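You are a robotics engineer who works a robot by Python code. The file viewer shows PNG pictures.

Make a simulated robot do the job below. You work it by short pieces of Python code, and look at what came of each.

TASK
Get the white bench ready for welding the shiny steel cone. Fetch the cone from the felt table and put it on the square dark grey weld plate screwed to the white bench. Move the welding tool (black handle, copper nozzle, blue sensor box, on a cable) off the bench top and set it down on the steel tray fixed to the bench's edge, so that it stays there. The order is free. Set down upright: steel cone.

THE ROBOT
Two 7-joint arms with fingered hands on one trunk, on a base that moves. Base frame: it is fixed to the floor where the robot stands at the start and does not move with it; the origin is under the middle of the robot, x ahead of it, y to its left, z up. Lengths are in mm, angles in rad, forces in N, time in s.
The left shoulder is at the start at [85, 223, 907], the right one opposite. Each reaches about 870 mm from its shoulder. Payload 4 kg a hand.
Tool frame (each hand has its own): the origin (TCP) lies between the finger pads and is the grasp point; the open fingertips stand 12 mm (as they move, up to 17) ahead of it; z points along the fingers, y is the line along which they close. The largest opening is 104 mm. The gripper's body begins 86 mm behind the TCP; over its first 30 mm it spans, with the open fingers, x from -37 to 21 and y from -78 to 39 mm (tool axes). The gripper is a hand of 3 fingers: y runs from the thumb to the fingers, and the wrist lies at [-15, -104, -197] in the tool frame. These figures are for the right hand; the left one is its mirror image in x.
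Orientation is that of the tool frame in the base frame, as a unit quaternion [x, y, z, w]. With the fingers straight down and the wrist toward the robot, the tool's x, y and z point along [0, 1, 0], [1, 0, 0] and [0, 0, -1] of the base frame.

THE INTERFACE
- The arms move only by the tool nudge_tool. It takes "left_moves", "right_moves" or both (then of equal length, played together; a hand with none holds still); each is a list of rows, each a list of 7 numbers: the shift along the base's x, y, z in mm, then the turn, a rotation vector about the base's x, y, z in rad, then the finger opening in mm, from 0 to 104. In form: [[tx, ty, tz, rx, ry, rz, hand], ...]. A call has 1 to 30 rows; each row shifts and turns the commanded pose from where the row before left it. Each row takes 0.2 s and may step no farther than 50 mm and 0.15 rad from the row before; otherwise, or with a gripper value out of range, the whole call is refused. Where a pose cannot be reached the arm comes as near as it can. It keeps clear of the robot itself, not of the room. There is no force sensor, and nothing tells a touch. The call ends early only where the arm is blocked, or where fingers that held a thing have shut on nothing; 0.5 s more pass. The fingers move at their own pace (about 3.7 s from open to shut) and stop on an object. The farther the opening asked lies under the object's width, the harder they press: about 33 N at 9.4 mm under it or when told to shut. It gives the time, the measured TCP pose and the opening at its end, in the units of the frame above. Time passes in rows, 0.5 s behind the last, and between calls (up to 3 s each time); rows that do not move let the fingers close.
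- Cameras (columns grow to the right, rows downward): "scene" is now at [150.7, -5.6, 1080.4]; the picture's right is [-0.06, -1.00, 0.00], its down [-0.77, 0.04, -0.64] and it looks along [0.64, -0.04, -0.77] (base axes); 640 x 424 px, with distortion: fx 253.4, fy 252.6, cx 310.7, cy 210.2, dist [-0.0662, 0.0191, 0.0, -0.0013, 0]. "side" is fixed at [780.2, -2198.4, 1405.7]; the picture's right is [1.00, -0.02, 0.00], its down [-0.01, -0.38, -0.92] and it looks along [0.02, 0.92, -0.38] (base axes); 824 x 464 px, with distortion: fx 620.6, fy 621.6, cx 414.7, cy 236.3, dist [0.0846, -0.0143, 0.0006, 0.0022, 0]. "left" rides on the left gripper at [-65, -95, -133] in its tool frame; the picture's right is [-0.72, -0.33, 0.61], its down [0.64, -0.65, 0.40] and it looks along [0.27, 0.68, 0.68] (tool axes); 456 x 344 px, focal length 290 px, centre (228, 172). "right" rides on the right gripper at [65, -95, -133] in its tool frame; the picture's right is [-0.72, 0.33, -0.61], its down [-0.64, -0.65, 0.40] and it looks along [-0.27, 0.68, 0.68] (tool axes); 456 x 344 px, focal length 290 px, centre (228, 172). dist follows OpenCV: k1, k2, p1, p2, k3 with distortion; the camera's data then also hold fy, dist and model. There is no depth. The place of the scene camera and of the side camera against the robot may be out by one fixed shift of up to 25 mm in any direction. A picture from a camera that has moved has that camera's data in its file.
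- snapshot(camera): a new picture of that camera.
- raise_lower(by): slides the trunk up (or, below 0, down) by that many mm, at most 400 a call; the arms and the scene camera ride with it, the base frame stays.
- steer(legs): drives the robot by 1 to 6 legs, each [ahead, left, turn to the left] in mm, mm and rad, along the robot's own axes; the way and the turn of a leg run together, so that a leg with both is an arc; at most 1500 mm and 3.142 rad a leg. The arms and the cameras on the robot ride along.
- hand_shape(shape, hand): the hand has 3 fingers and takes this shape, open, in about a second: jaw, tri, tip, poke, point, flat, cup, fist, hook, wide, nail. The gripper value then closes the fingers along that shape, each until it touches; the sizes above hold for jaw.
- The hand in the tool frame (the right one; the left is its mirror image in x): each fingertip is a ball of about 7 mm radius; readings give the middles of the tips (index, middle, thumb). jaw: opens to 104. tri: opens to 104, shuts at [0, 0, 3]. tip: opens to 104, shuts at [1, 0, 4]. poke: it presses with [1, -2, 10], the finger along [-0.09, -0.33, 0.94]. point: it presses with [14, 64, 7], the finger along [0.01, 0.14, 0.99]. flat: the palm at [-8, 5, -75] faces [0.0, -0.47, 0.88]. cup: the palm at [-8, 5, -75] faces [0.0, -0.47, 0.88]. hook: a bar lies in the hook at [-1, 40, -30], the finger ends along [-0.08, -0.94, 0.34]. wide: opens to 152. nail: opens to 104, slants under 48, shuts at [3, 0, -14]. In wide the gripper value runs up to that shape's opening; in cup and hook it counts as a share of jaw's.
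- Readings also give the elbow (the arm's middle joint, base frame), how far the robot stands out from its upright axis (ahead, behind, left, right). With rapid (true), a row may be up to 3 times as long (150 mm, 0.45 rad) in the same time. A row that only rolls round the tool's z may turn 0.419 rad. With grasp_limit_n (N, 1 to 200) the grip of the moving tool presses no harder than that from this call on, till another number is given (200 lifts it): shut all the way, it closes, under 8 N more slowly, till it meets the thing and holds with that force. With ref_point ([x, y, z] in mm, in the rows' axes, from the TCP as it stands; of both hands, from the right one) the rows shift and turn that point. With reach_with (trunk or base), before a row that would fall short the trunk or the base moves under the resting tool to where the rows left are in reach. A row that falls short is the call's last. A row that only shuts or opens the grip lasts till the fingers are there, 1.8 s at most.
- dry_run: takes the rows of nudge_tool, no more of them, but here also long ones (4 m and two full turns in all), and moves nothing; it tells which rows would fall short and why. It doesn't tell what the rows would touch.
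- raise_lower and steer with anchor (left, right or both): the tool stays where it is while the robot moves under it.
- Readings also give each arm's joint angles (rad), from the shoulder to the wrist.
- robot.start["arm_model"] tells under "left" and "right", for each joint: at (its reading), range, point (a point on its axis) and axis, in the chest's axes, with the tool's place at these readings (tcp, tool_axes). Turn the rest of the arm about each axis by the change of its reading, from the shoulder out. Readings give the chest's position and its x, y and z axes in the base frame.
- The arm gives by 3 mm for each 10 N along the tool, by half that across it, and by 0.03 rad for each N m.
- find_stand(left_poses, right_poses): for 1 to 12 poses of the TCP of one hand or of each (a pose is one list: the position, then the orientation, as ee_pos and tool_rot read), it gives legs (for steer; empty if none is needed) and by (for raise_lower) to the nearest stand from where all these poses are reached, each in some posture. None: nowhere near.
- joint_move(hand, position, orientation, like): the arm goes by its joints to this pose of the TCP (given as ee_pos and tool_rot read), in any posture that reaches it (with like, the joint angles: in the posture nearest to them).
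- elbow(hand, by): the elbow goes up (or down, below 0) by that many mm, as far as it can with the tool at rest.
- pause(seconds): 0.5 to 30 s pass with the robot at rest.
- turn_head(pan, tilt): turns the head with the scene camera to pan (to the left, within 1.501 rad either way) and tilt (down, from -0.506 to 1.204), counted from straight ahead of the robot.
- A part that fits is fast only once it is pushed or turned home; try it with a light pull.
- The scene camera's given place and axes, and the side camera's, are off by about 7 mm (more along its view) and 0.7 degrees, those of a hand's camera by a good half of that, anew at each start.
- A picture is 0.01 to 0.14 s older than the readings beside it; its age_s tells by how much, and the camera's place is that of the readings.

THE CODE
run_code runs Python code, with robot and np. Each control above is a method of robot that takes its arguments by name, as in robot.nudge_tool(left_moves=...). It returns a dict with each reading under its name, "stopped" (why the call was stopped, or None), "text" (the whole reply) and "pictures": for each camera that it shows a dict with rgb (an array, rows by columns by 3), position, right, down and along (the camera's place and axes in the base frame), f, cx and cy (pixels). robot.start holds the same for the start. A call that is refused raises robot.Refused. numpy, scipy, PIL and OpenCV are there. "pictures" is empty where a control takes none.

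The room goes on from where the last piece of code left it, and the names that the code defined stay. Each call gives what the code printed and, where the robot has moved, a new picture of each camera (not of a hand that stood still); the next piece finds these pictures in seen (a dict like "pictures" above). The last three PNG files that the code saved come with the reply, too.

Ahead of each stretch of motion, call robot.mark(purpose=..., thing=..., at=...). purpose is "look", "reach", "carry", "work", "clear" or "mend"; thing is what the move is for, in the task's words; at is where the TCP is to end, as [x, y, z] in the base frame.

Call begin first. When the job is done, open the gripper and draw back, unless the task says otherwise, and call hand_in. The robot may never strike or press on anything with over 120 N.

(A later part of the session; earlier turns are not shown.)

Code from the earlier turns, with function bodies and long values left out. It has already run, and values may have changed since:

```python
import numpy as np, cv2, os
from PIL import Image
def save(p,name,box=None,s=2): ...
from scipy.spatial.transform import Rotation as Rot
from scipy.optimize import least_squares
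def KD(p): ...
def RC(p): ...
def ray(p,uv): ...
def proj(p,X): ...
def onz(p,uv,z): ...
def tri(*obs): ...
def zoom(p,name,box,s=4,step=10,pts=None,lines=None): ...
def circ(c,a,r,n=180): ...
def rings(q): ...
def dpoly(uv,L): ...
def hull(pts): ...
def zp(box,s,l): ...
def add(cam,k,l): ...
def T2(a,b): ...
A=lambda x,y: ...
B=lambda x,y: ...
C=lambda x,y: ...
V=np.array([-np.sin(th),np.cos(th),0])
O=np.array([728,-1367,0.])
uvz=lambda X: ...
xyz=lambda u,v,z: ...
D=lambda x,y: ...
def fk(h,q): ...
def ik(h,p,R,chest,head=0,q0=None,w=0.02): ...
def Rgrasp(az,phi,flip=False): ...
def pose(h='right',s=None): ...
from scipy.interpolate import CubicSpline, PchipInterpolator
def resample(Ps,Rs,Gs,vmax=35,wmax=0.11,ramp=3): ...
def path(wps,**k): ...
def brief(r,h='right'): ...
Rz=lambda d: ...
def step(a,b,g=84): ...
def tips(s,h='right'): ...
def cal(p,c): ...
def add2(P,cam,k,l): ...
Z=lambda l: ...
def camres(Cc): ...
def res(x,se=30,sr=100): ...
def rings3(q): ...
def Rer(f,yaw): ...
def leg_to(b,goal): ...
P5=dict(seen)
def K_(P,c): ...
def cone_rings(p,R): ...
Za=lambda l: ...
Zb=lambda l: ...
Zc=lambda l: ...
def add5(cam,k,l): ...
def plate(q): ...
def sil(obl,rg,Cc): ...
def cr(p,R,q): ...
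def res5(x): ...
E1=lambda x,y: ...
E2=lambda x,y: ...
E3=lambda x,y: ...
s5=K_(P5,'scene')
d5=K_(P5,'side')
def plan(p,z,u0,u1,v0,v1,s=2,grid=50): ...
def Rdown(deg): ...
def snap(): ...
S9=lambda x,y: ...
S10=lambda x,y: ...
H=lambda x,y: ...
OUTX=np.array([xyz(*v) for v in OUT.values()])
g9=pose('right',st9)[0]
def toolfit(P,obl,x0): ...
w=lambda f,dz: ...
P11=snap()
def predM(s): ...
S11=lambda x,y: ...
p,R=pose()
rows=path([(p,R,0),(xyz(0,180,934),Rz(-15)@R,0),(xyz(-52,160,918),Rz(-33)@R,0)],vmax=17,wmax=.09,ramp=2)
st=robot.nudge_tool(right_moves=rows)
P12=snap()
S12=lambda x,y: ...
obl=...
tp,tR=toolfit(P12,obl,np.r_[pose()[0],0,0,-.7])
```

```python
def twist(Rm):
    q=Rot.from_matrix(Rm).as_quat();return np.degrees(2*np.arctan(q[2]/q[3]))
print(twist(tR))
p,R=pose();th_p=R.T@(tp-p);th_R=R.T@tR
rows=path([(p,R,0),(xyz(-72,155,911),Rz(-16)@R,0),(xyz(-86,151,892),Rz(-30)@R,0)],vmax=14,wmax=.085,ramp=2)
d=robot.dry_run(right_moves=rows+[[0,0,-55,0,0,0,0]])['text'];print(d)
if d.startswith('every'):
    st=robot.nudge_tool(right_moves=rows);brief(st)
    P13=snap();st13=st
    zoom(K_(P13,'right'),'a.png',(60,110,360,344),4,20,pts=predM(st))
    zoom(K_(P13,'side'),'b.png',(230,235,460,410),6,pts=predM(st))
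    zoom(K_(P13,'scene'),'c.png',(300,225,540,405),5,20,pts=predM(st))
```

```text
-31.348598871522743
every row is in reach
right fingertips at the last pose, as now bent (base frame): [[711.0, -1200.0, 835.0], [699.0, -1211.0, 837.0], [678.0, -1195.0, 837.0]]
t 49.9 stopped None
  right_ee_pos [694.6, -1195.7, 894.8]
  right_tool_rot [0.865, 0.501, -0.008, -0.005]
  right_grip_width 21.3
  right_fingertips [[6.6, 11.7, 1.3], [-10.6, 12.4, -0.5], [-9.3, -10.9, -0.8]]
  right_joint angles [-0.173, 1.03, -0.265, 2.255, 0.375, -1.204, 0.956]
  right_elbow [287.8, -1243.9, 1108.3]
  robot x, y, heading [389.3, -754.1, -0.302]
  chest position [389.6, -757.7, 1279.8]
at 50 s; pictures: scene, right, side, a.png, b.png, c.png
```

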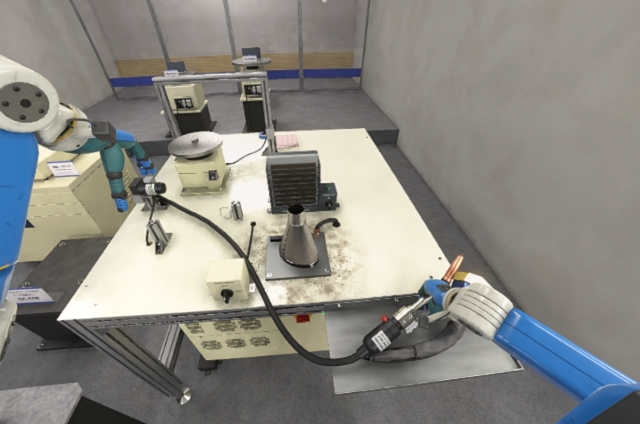

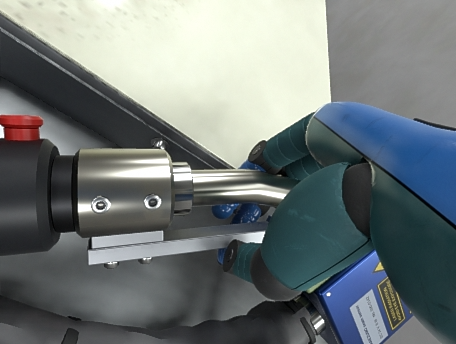

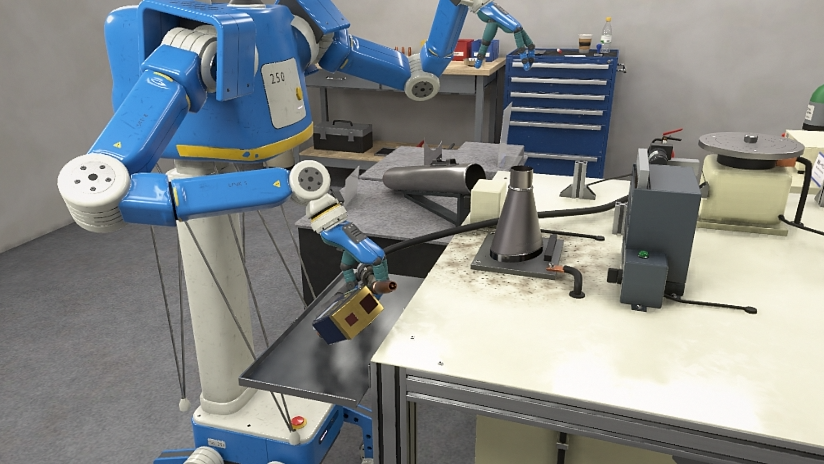

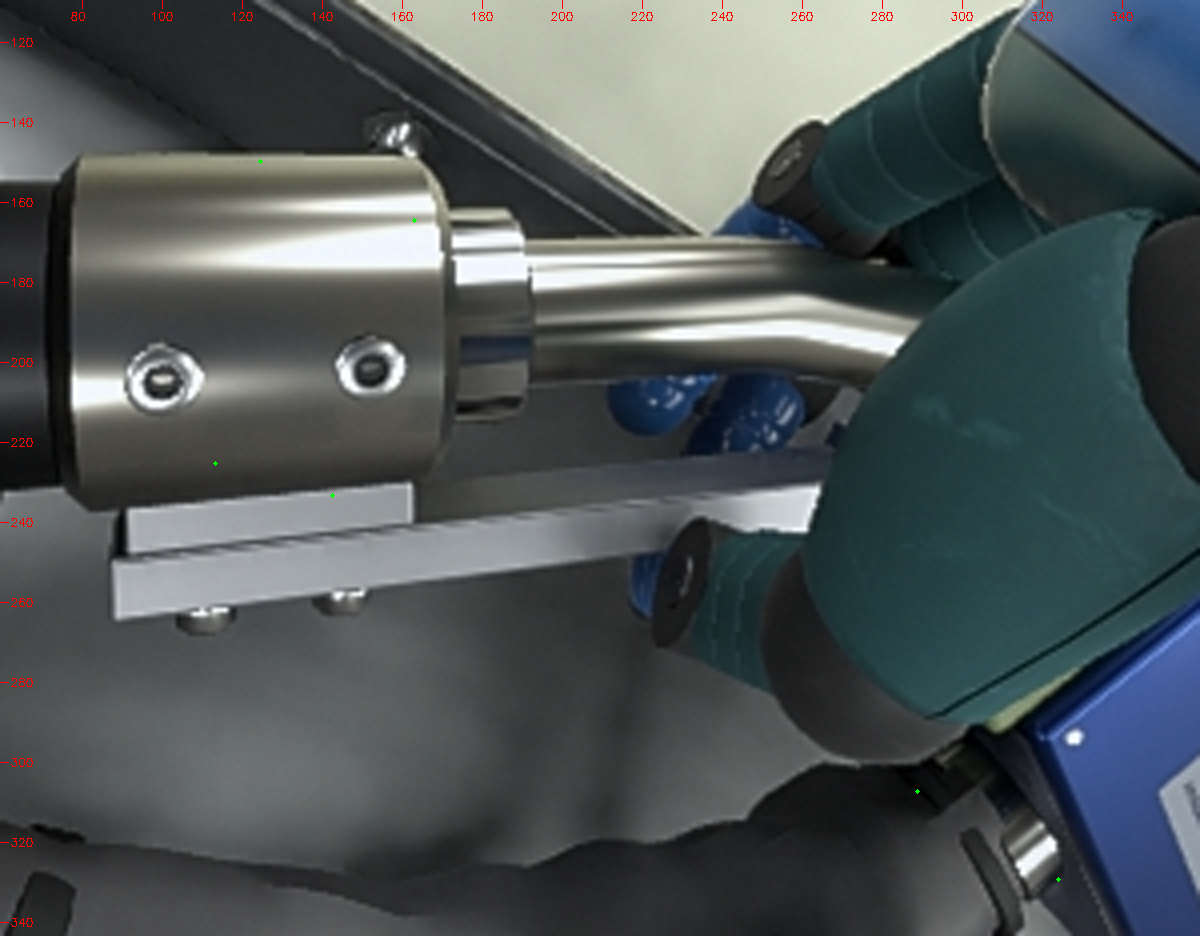

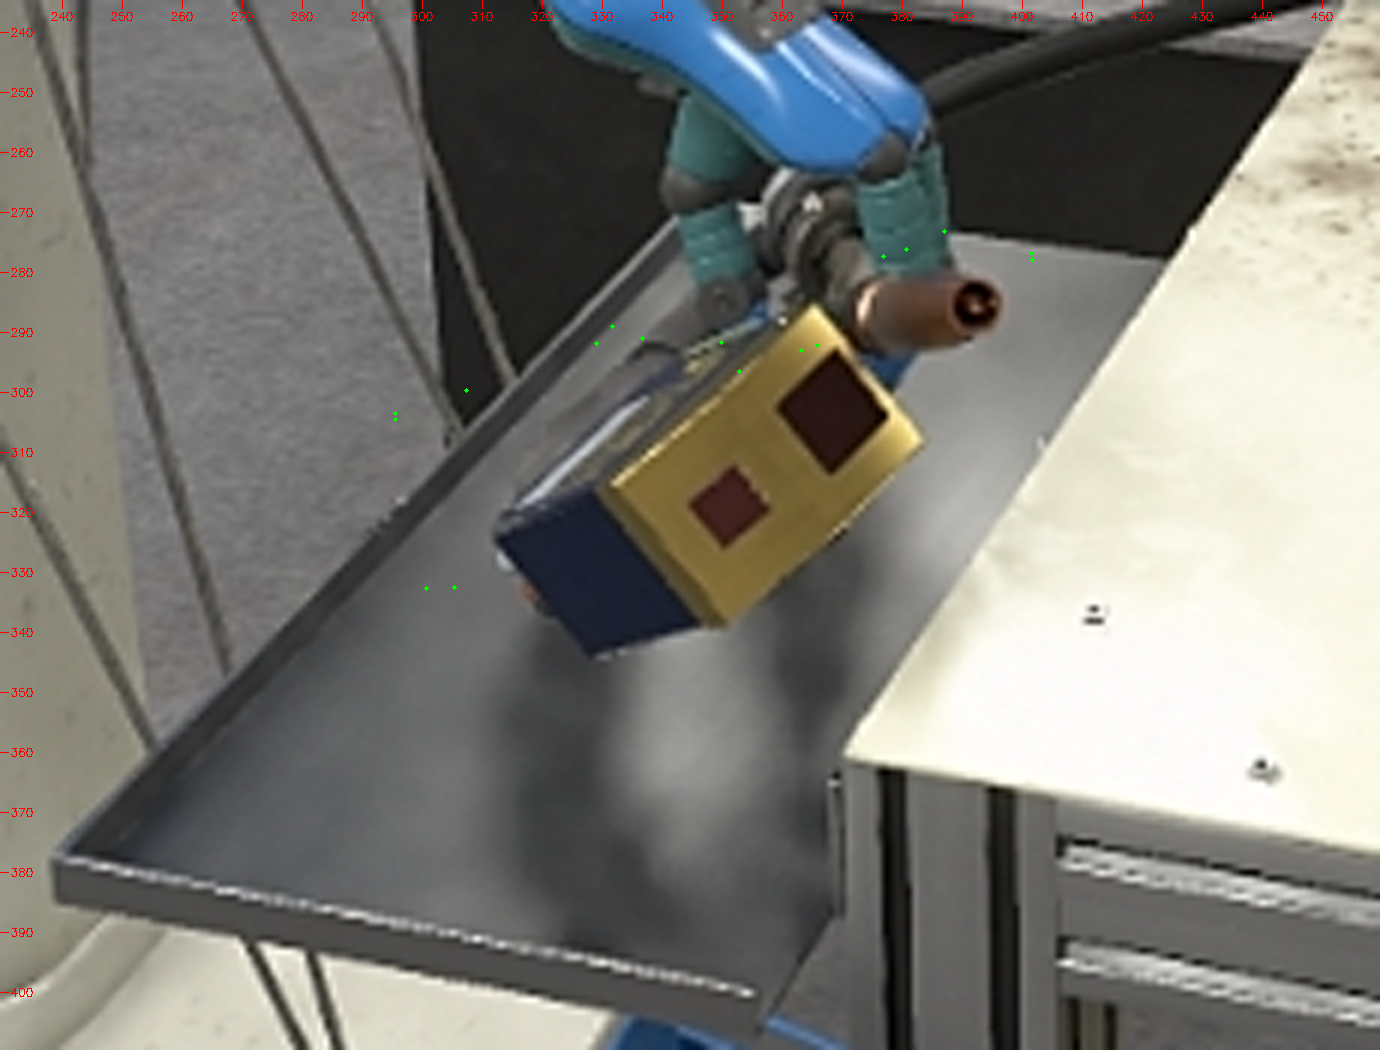

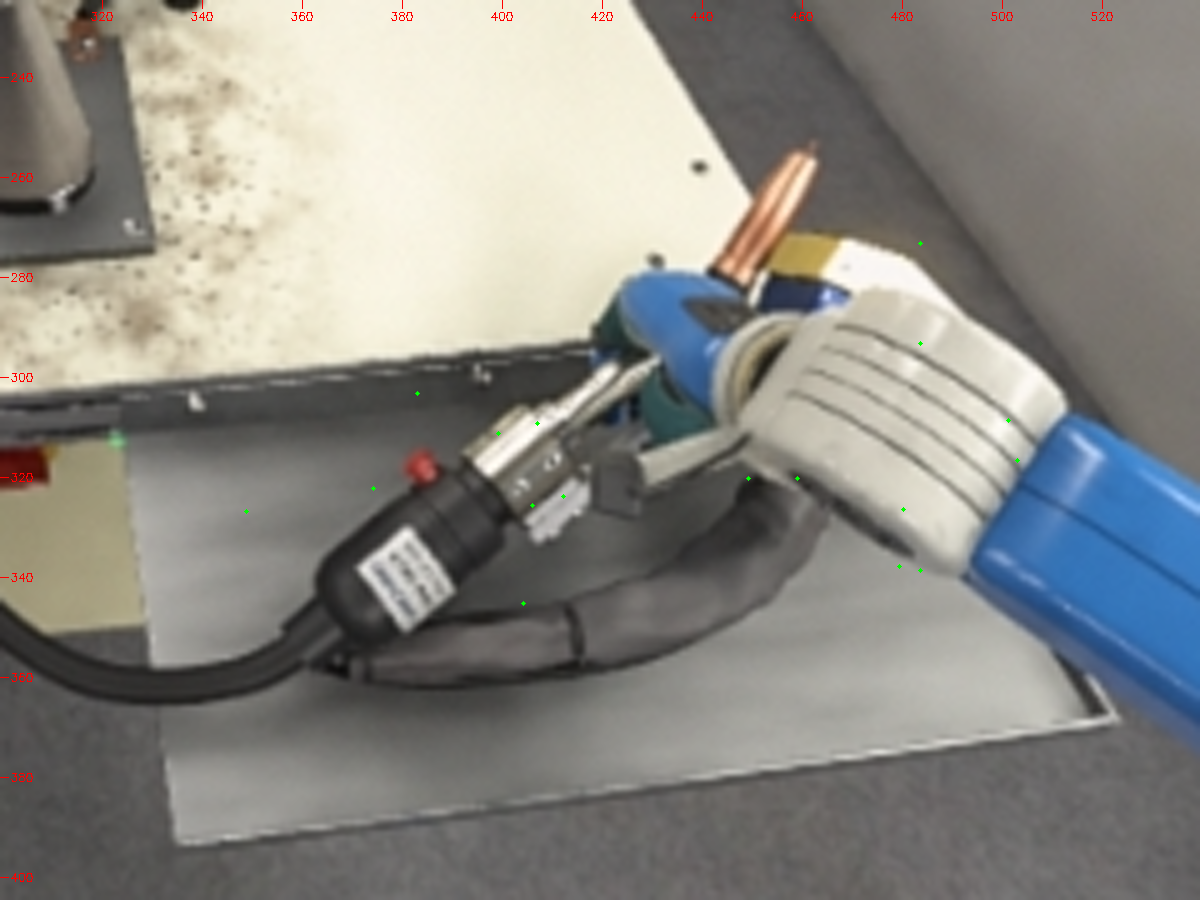

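```python
S13=lambda x,y:zp((230,235),6,[(x,y)])[0];N=lambda x,y:zp((300,225),5,[(x,y)])[0]
obl=[('side',k,S13(*uv)) for k,uv in dict(tip=(976,304),bot=(594,659),tie=(660,350),blabel=(585,452)).items()]+[('right',k,H(*uv)) for k,uv in dict(s1=(206,620),s2=(342,602),c1=(163,379),c2=(371,369),ri=(1075,738)).items()]+[('scene',k,N(*uv)) for k,uv in dict(tip=(803,158),label=(408,580),btn=(421,465),tie=(574,630)).items()]
tp,tR=toolfit(P13,obl,np.r_[pose()[0],0,0,-.8]);print('twist',twist(tR))
print([uvz(tR.T@(t_-tp)+g9) for t_ in tips(st)])
for yw_ in(-40,-45,-50,-55,-60,-66):
    X=np.array([uvz(x_) for x_ in (OUTX-g9)@Rz(yw_).T+O]);print(yw_,X[:,0].min().round(),X[:,0].max().round(),X[:,1].min().round(),X[:,1].max().round(),'exit',X[4].round())
```

```text
res [-2.1  1.4  1.3 -0.5 -4.   2.5  0.3 -0.4 -0.2 -1.3 -0.4 -1.  -0.8 -3.  -1.3 -1.8  0.9 -2.3  2.4  0.8  2.7  1.9  0.5  0.2  1.9  1.9]
grasp pt [-76.589 163.046 907.252] normal uvz [-0.623  0.     0.782] yaw -44.416437117072064
   wire [ 21.  34. 987.]
   nozzle side [-23. 104. 952.]
   btn [-83. 269. 904.]
   handle rear side [-119.  321.  875.]
   exit [-140.  336.  847.]
   handle rear bot [-119.  308.  845.]
   handle mid bot [-104.  277.  857.]
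   handle front bot [-88. 246. 870.]
   ties [-147.  304.  840.]
   thin1 [-164.  253.  833.]
   thin2 [-168.  169.  826.]
   thin3 [-152.  112.  837.]
   thin4 [-128.   72.  857.]
   hose1 [-142.  206.  839.]
   hose2 [-132.  136.  841.]
   hose3 [-113.   93.  855.]
   box ro [-95.  34. 861.]
   box fo [-33. -18. 911.]
   box fi [  2.  40. 939.]
   box ri [-71. 103. 881.]
twist -37.45924719242881
[array([100.614, 204.686, 878.437]), array([110.149, 190.615, 881.702]), array([ 92.819, 184.964, 896.276])]
-40 -122.0 121.0 -182.0 176.0 exit [-79. 176.  -7.]
-45 -121.0 108.0 -184.0 182.0 exit [-63. 182.  -7.]
-50 -118.0 95.0 -184.0 187.0 exit [-47. 187.  -7.]
-55 -115.0 82.0 -183.0 191.0 exit [-31. 191.  -7.]
-60 -114.0 67.0 -181.0 193.0 exit [-14. 193.  -7.]
-66 -115.0 49.0 -176.0 193.0 exit [  6. 193.  -7.]
at 50 s; pictures: none, as the robot has not moved
```

```python
from scipy.optimize import minimize
c0_=np.array([(-73,297),(-105,325),(-124,380),(-112,435),(-75,485),(-25,525),(40,566),(100,605),(200,690),(280,762),(335,830),(375,890)],float)
s_=np.r_[0,np.cumsum(np.linalg.norm(np.diff(c0_,axis=0),axis=1))];n_=30;cp_=CubicSpline(s_,c0_)(np.linspace(0,s_[-1],n_+1));dl=s_[-1]/n_
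a0=np.unwrap(np.arctan2(*np.diff(cp_,axis=0).T[::-1]))
def energy(ug,vg,psi,m,rest=1):
    c,s=np.cos(np.radians(psi)),np.sin(np.radians(psi));e=np.array([ug,vg])+np.array([[c,-s],[s,c]])@np.array([-174,84.])
    A0=np.r_[a0[0],a0[:m],a0[m-1]];end=cp_[0]+dl*np.array([np.cos(a0[:m]).sum(),np.sin(a0[:m]).sum()])
    def rs(a):
        A=np.r_[a0[0]+np.radians(psi),a,a0[m-1]]
        return np.r_[(np.diff(A)-rest*np.diff(A0))/np.sqrt(dl/1000),(e+dl*np.array([np.cos(a).sum(),np.sin(a).sum()])-end)*2]
    return least_squares(rs,a0[:m]).cost
for m,rest in((16,1),(30,1),(16,0),(30,0)):
    print('segments',m,'rest',rest,[(k,round((energy(k[0],k[1],k[2]-1,m,rest)-energy(k[0],k[1],k[2]+1,m,rest))/np.radians(2),1)) for k in[(101,213,0),(-46,160,-37),(-77,156,-44),(-95,140,-50),(-95,140,-56),(-90,140,-60),(-80,140,-66),(-110,140,-56),(-90,100,-60)]])
Image.fromarray(np.vstack([plan(K_(P13,'scene'),855,-250,200,-80,800,1.5),plan(K_(P5,'scene'),880,-250,200,-80,800,1.5)])).save('a.png')
```

```text
segments 16 rest 1 [((101, 213, 0), np.float64(-0.0)), ((-46, 160, -37), np.float64(19.1)), ((-77, 156, -44), np.float64(22.1)), ((-95, 140, -50), np.float64(23.8)), ((-95, 140, -56), np.float64(31.5)), ((-90, 140, -60), np.float64(35.5)), ((-80, 140, -66), np.float64(38.9)), ((-110, 140, -56), np.float64(28.8)), ((-90, 100, -60), np.float64(29.0))]
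segments 30 rest 1 [((101, 213, 0), np.float64(-0.0)), ((-46, 160, -37), np.float64(11.0)), ((-77, 156, -44), np.float64(10.5)), ((-95, 140, -50), np.float64(9.9)), ((-95, 140, -56), np.float64(10.4)), ((-90, 140, -60), np.float64(10.2)), ((-80, 140, -66), np.float64(9.8)), ((-110, 140, -56), np.float64(10.0)), ((-90, 100, -60), np.float64(9.8))]
segments 16 rest 0 [((101, 213, 0), np.float64(-0.5)), ((-46, 160, -37), np.float64(14.1)), ((-77, 156, -44), np.float64(16.2)), ((-95, 140, -50), np.float64(16.8)), ((-95, 140, -56), np.float64(21.5)), ((-90, 140, -60), np.float64(23.6)), ((-80, 140, -66), np.float64(24.8)), ((-110, 140, -56), np.float64(19.8)), ((-90, 100, -60), np.float64(18.1))]
segments 30 rest 0 [((101, 213, 0), np.float64(-10.5)), ((-46, 160, -37), np.float64(0.5)), ((-77, 156, -44), np.float64(2.3)), ((-95, 140, -50), np.float64(3.4)), ((-95, 140, -56), np.float64(6.3)), ((-90, 140, -60), np.float64(7.7)), ((-80, 140, -66), np.float64(9.0)), ((-110, 140, -56), np.float64(5.5)), ((-90, 100, -60), np.float64(6.0))]
at 50 s; pictures: a.png
```

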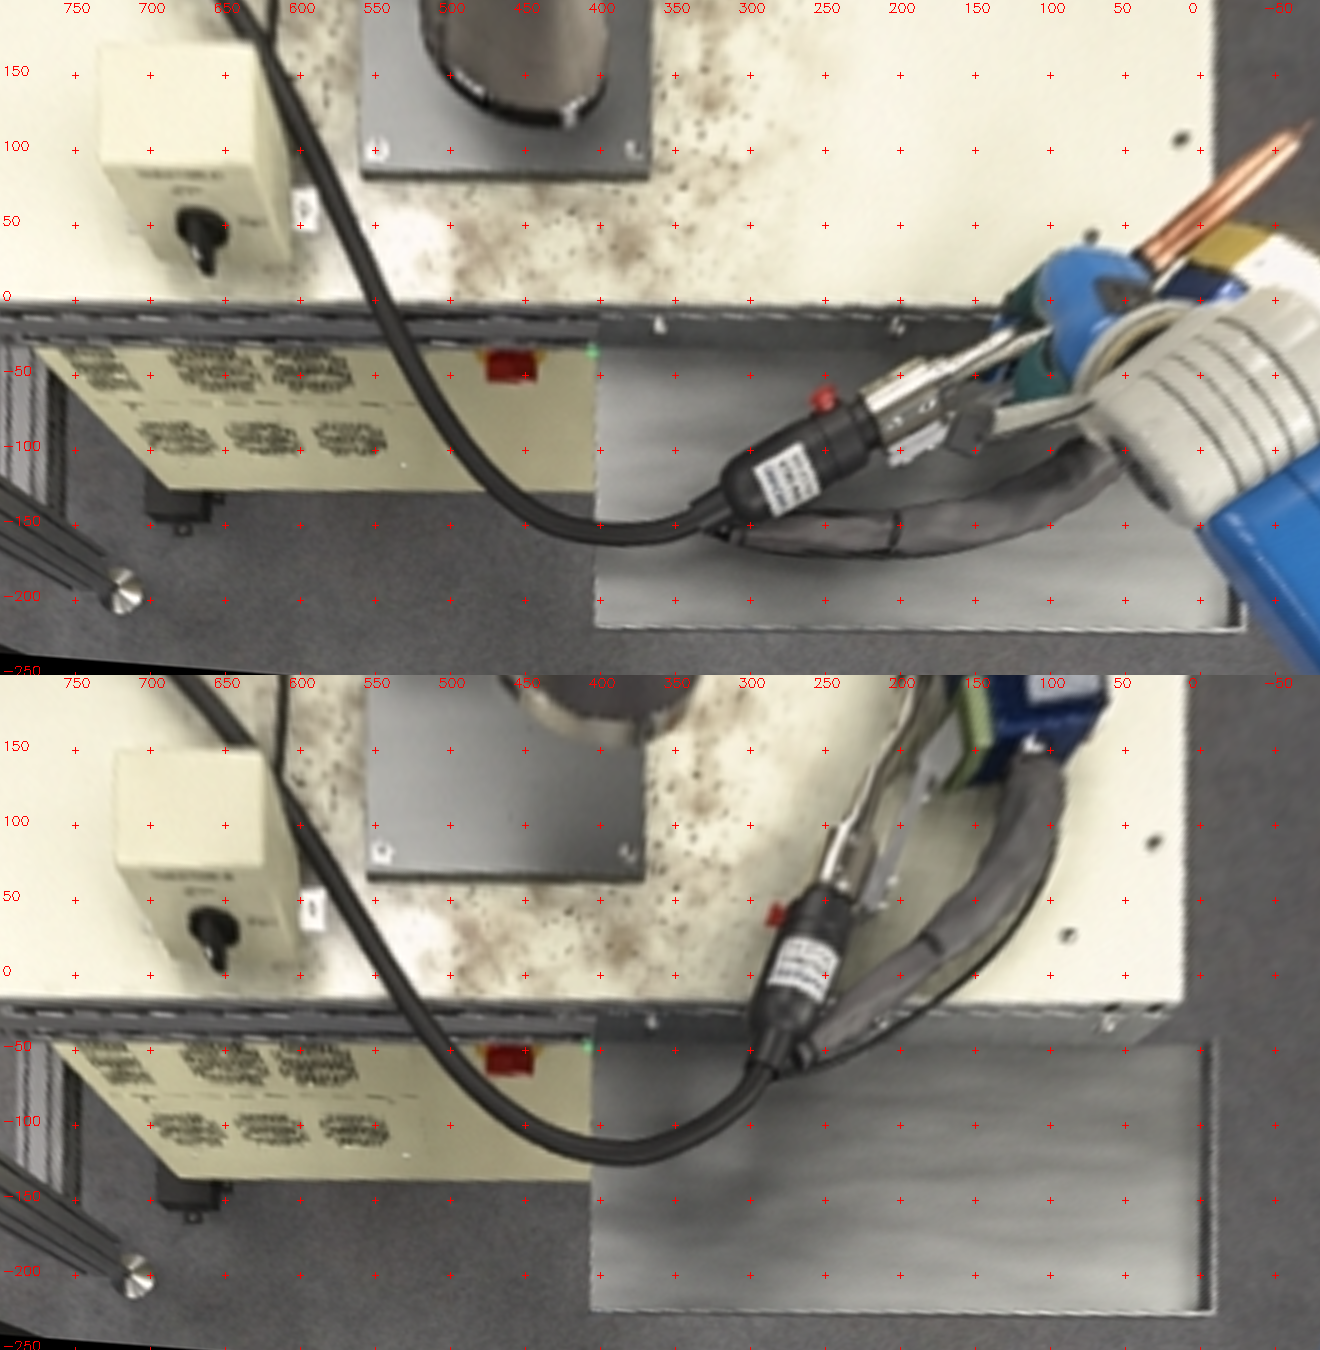

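```python
p,R=pose();th_p=R.T@(tp-p);th_R=R.T@tR
lean=lambda d:Rot.from_rotvec(V*np.radians(d)).as_matrix()
rows=path([(p,R,0),(xyz(-106,141,891),lean(5)@Rz(-7)@R,0),(xyz(-111,139,872),lean(10)@Rz(-8)@R,0)],vmax=10,wmax=.06,ramp=2)
d=robot.dry_run(right_moves=rows+[[0,0,-35,0,0,0,0]])['text'];print(d)
if d.startswith('every'):
    st=robot.nudge_tool(right_moves=rows);brief(st);print(uvz(pose()[0]))
    P14=snap();st14=st
    zoom(K_(P14,'right'),'a.png',(60,110,360,344),4,20,pts=predM(st))
    zoom(K_(P14,'side'),'b.png',(230,235,460,410),6,pts=predM(st))
    zoom(K_(P14,'scene'),'c.png',(300,225,540,405),5,20,pts=predM(st))
```

```text
every row is in reach
right fingertips at the last pose, as now bent (base frame): [[678.0, -1203.0, 831.0], [668.0, -1216.0, 833.0], [651.0, -1202.0, 837.0]]
t 51.6 stopped None
  right_ee_pos [665.5, -1199.5, 871.2]
  right_tool_rot [0.894, 0.438, -0.067, -0.063]
  right_grip_width 23.0
  right_fingertips [[7.2, 10.9, -0.4], [-10.6, 11.9, -0.8], [-6.7, -10.2, -1.6]]
  right_joint angles [-0.145, 0.997, -0.283, 2.208, 0.433, -1.384, 1.002]
  right_elbow [296.0, -1238.9, 1098.6]
  robot x, y, heading [389.3, -754.1, -0.302]
  chest position [388.9, -756.3, 1278.8]
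[-111.201  139.988  871.2  ]
at 52 s; pictures: scene, right, side, a.png, b.png, c.png
```

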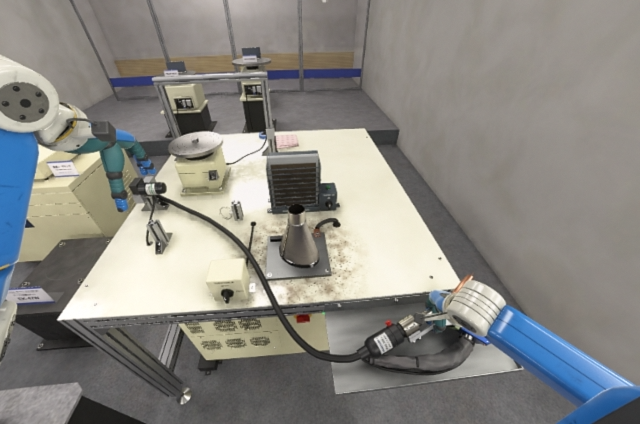

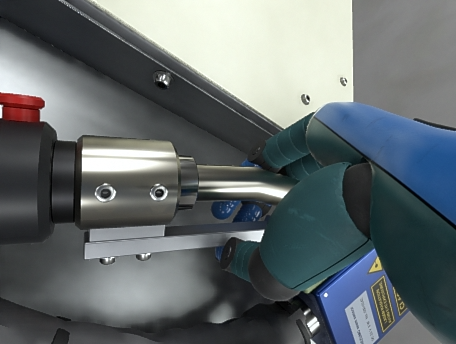

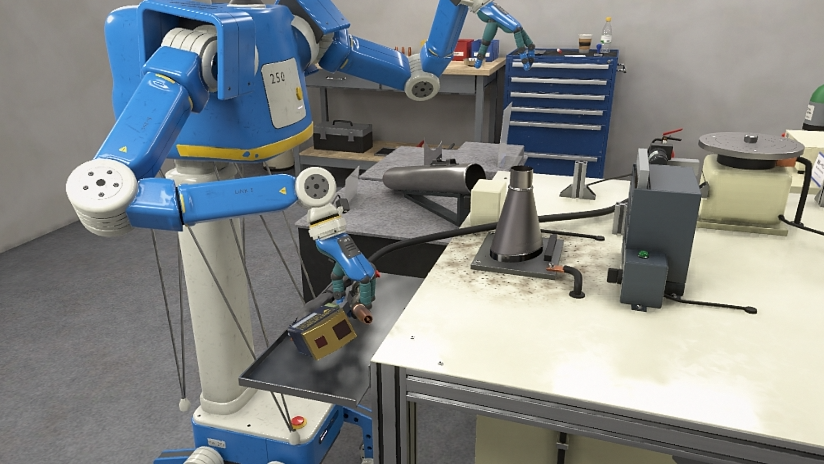

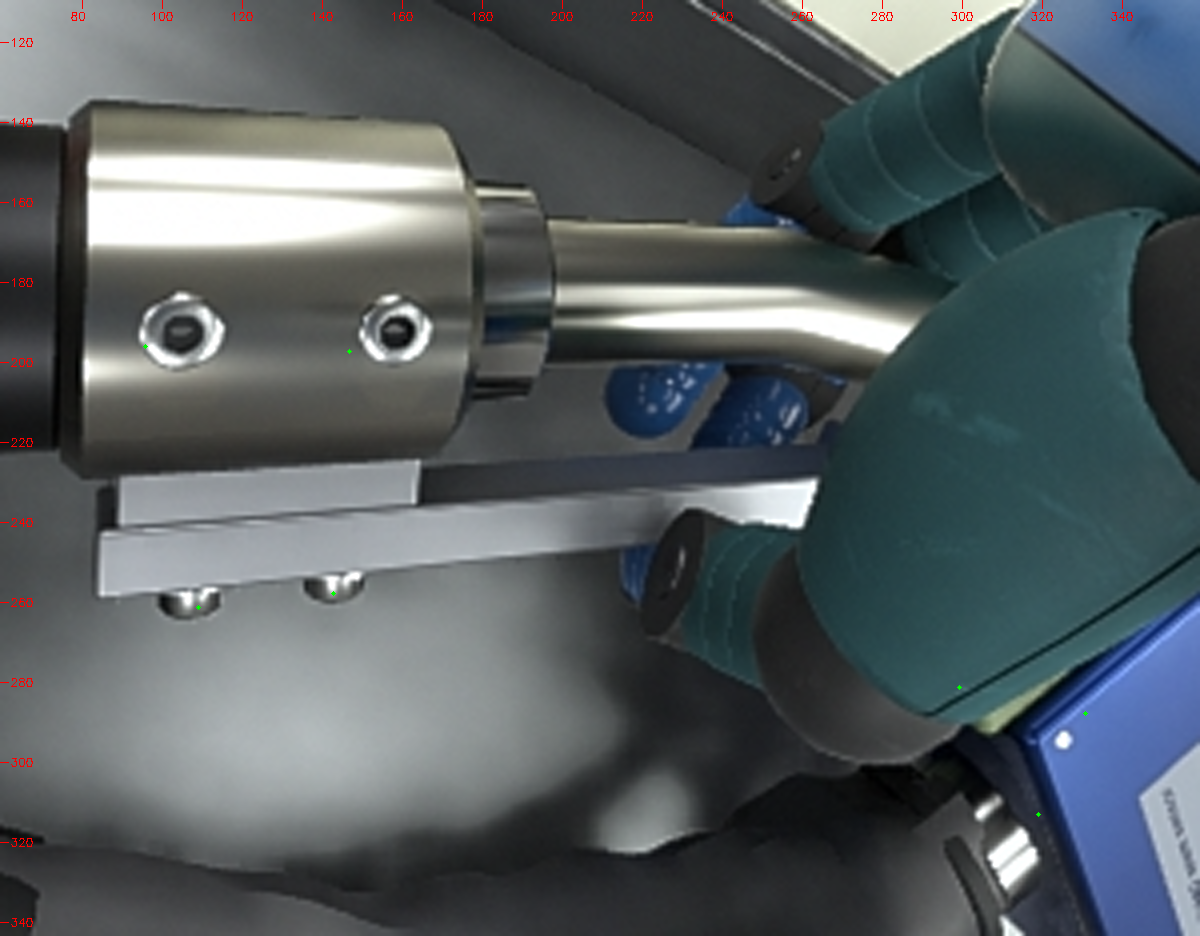

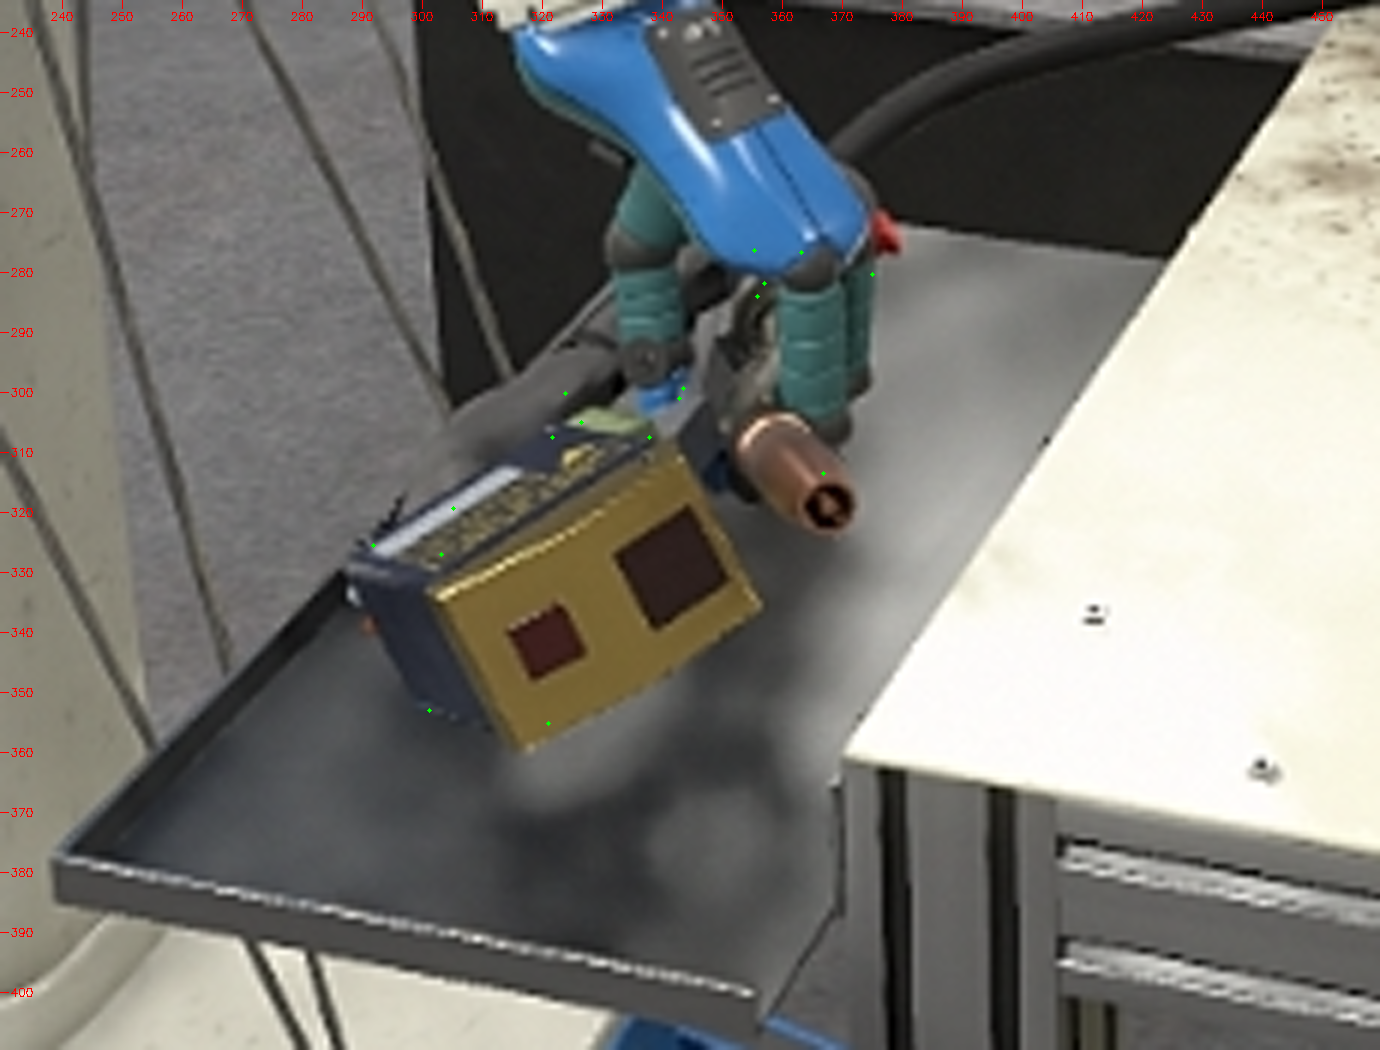

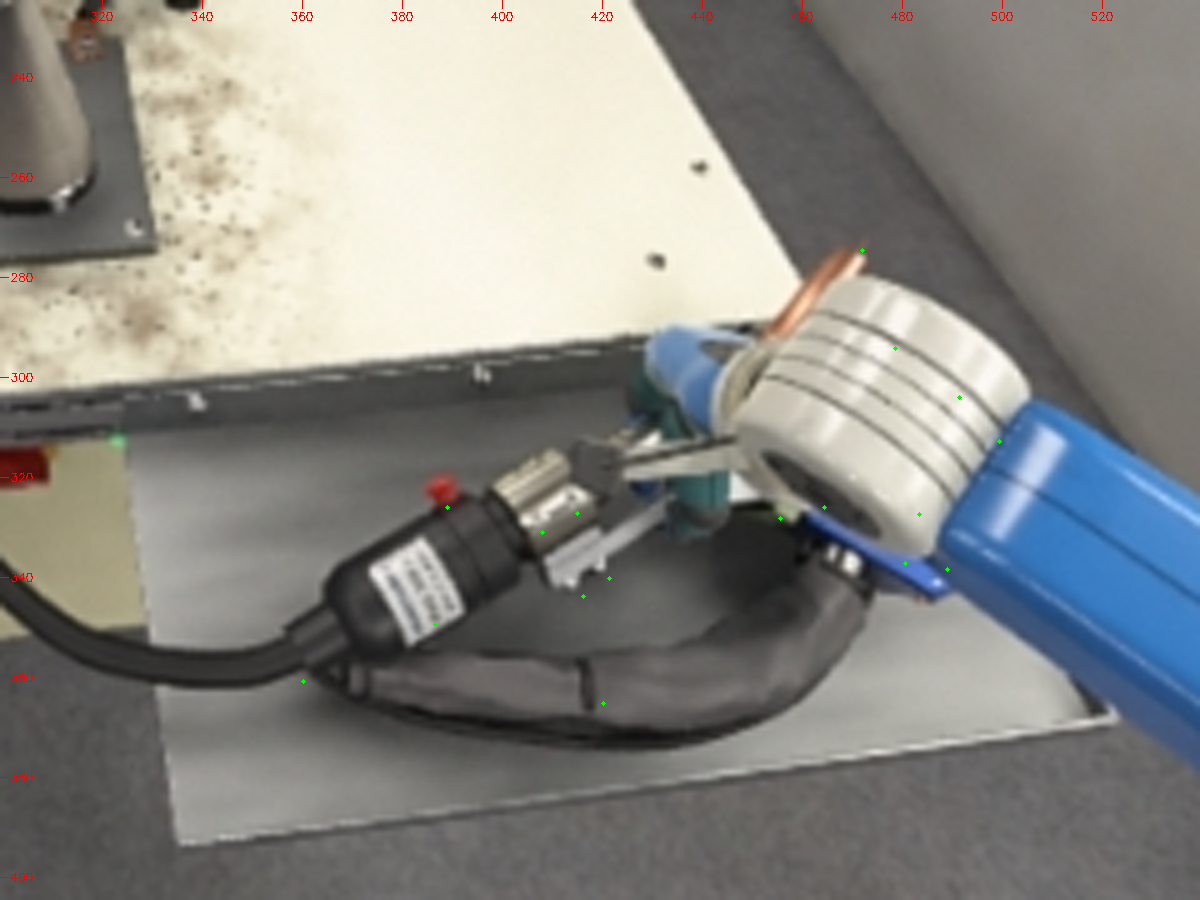

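```python
obl=[('side',k,S13(*uv)) for k,uv in dict(tip=(828,506),tie=(585,342),blabel=(448,510),ro=(356,558)).items()]+[('right',k,H(*uv)) for k,uv in dict(s1=(189,604),s2=(334,589),c1=(182,331),c2=(395,329),ri=(1063,740)).items()]+[('scene',k,N(*uv)) for k,uv in dict(tip=(853,255),label=(416,590),btn=(441,489),tie=(585,682)).items()]
tp,tR=toolfit(P14,obl,np.r_[pose()[0],0,0,-.8]);print('twist',twist(tR))
print([uvz(tR.T@(t_-tp)+g9) for t_ in tips(st)])
c14=K_(P14,'scene')
print('tray corners now',[uvz(onz(c14,N(*uv),830.5)).round() for uv in[(177,846),(1117,716)]],'tip',uvz(tri((c14,N(853,255)),(d5,S13(828,506)))[0]))
print('belly',[uvz(onz(c14,N(*uv),828)).round() for uv in[(450,724),(560,743),(650,747),(740,732)]],'exit',uvz(onz(c14,N(292,648),850)))
```

```text
res [-2.7  0.7 -2.1  0.6  0.5  1.1  2.8 -1.2 -0.6 -1.  -0.6 -0.8 -1.2 -2.8 -0.9 -1.2  1.5 -1.8  2.2  1.2  3.6  2.6  1.5 -0.1  2.3  2.4]
grasp pt [-99.886 151.591 888.505] normal uvz [-0.463  0.006  0.886] yaw -50.85320179616657
   wire [-10.   2. 938.]
   nozzle side [-49.  82. 918.]
   btn [-90. 257. 895.]
   handle rear side [-123.  317.  877.]
   exit [-146.  336.  855.]
   handle rear bot [-130.  307.  846.]
   handle mid bot [-118.  272.  853.]
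   handle front bot [-105.  238.  860.]
   ties [-159.  307.  847.]
   thin1 [-184.  260.  840.]
   thin2 [-203.  178.  827.]
   thin3 [-194.  119.  831.]
   thin4 [-173.   74.  843.]
   hose1 [-169.  210.  838.]
   hose2 [-170.  139.  833.]
   hose3 [-156.   93.  839.]
   box ro [-146.   32.  838.]
   box fo [-84. -33. 871.]
   box fi [-37.  17. 895.]
   box ri [-108.   94.  857.]
twist -47.42297782247009
[array([101.647, 201.405, 874.616]), array([111.698, 187.071, 878.007]), array([ 93.491, 183.67 , 890.704])]
tray corners now [array([-213.,  401.,  830.]), array([-214.,  -49.,  830.])] tip [-16.921  15.163 933.071]
belly [array([-178.,  267.,  828.]), array([-192.,  218.,  828.]), array([-198.,  177.,  828.]), array([-197.,  132.,  828.])] exit [-143.842  337.031  850.   ]
at 52 s; pictures: none, as the robot has not moved
```

```python
p,R=pose();th_p=R.T@(tp-p);th_R=R.T@tR
rows=path([(p,R,0),(xyz(-107,139,870),lean(4)@Rz(-9)@R,0),(xyz(-105,139,863),lean(8)@Rz(-12)@R,0)],vmax=10,wmax=.06,ramp=2)
d=robot.dry_run(right_moves=rows+[[0,0,-35,0,0,0,0]])['text'];print(d)
if d.startswith('every'):
    st=robot.nudge_tool(right_moves=rows);brief(st);print(uvz(pose()[0]))
    P15=snap();st15=st
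    zoom(K_(P15,'right'),'a.png',(60,110,360,344),4,20,pts=predM(st))
    zoom(K_(P15,'side'),'b.png',(230,235,460,410),6,pts=predM(st))
    zoom(K_(P15,'scene'),'c.png',(300,225,540,405),5,20,pts=predM(st))
```

```text
every row is in reach
right fingertips at the last pose, as now bent (base frame): [[683.0, -1208.0, 822.0], [671.0, -1220.0, 825.0], [660.0, -1201.0, 832.0]]
t 53.4 stopped None
  right_ee_pos [669.5, -1203.3, 861.5]
  right_tool_rot [0.924, 0.348, -0.112, -0.111]
  right_grip_width 22.6
  right_fingertips [[5.3, 9.5, -0.1], [-9.6, 10.9, -2.5], [-10.9, -10.7, -1.7]]
  right_joint angles [-0.014, 0.906, -0.319, 2.103, 0.463, -1.614, 1.084]
  right_elbow [338.1, -1230.8, 1075.5]
  robot x, y, heading [389.3, -754.1, -0.302]
  chest position [387.5, -757.1, 1278.4]
[-106.223  137.61   861.5  ]
at 53 s; pictures: scene, right, side, a.png, b.png, c.png
```

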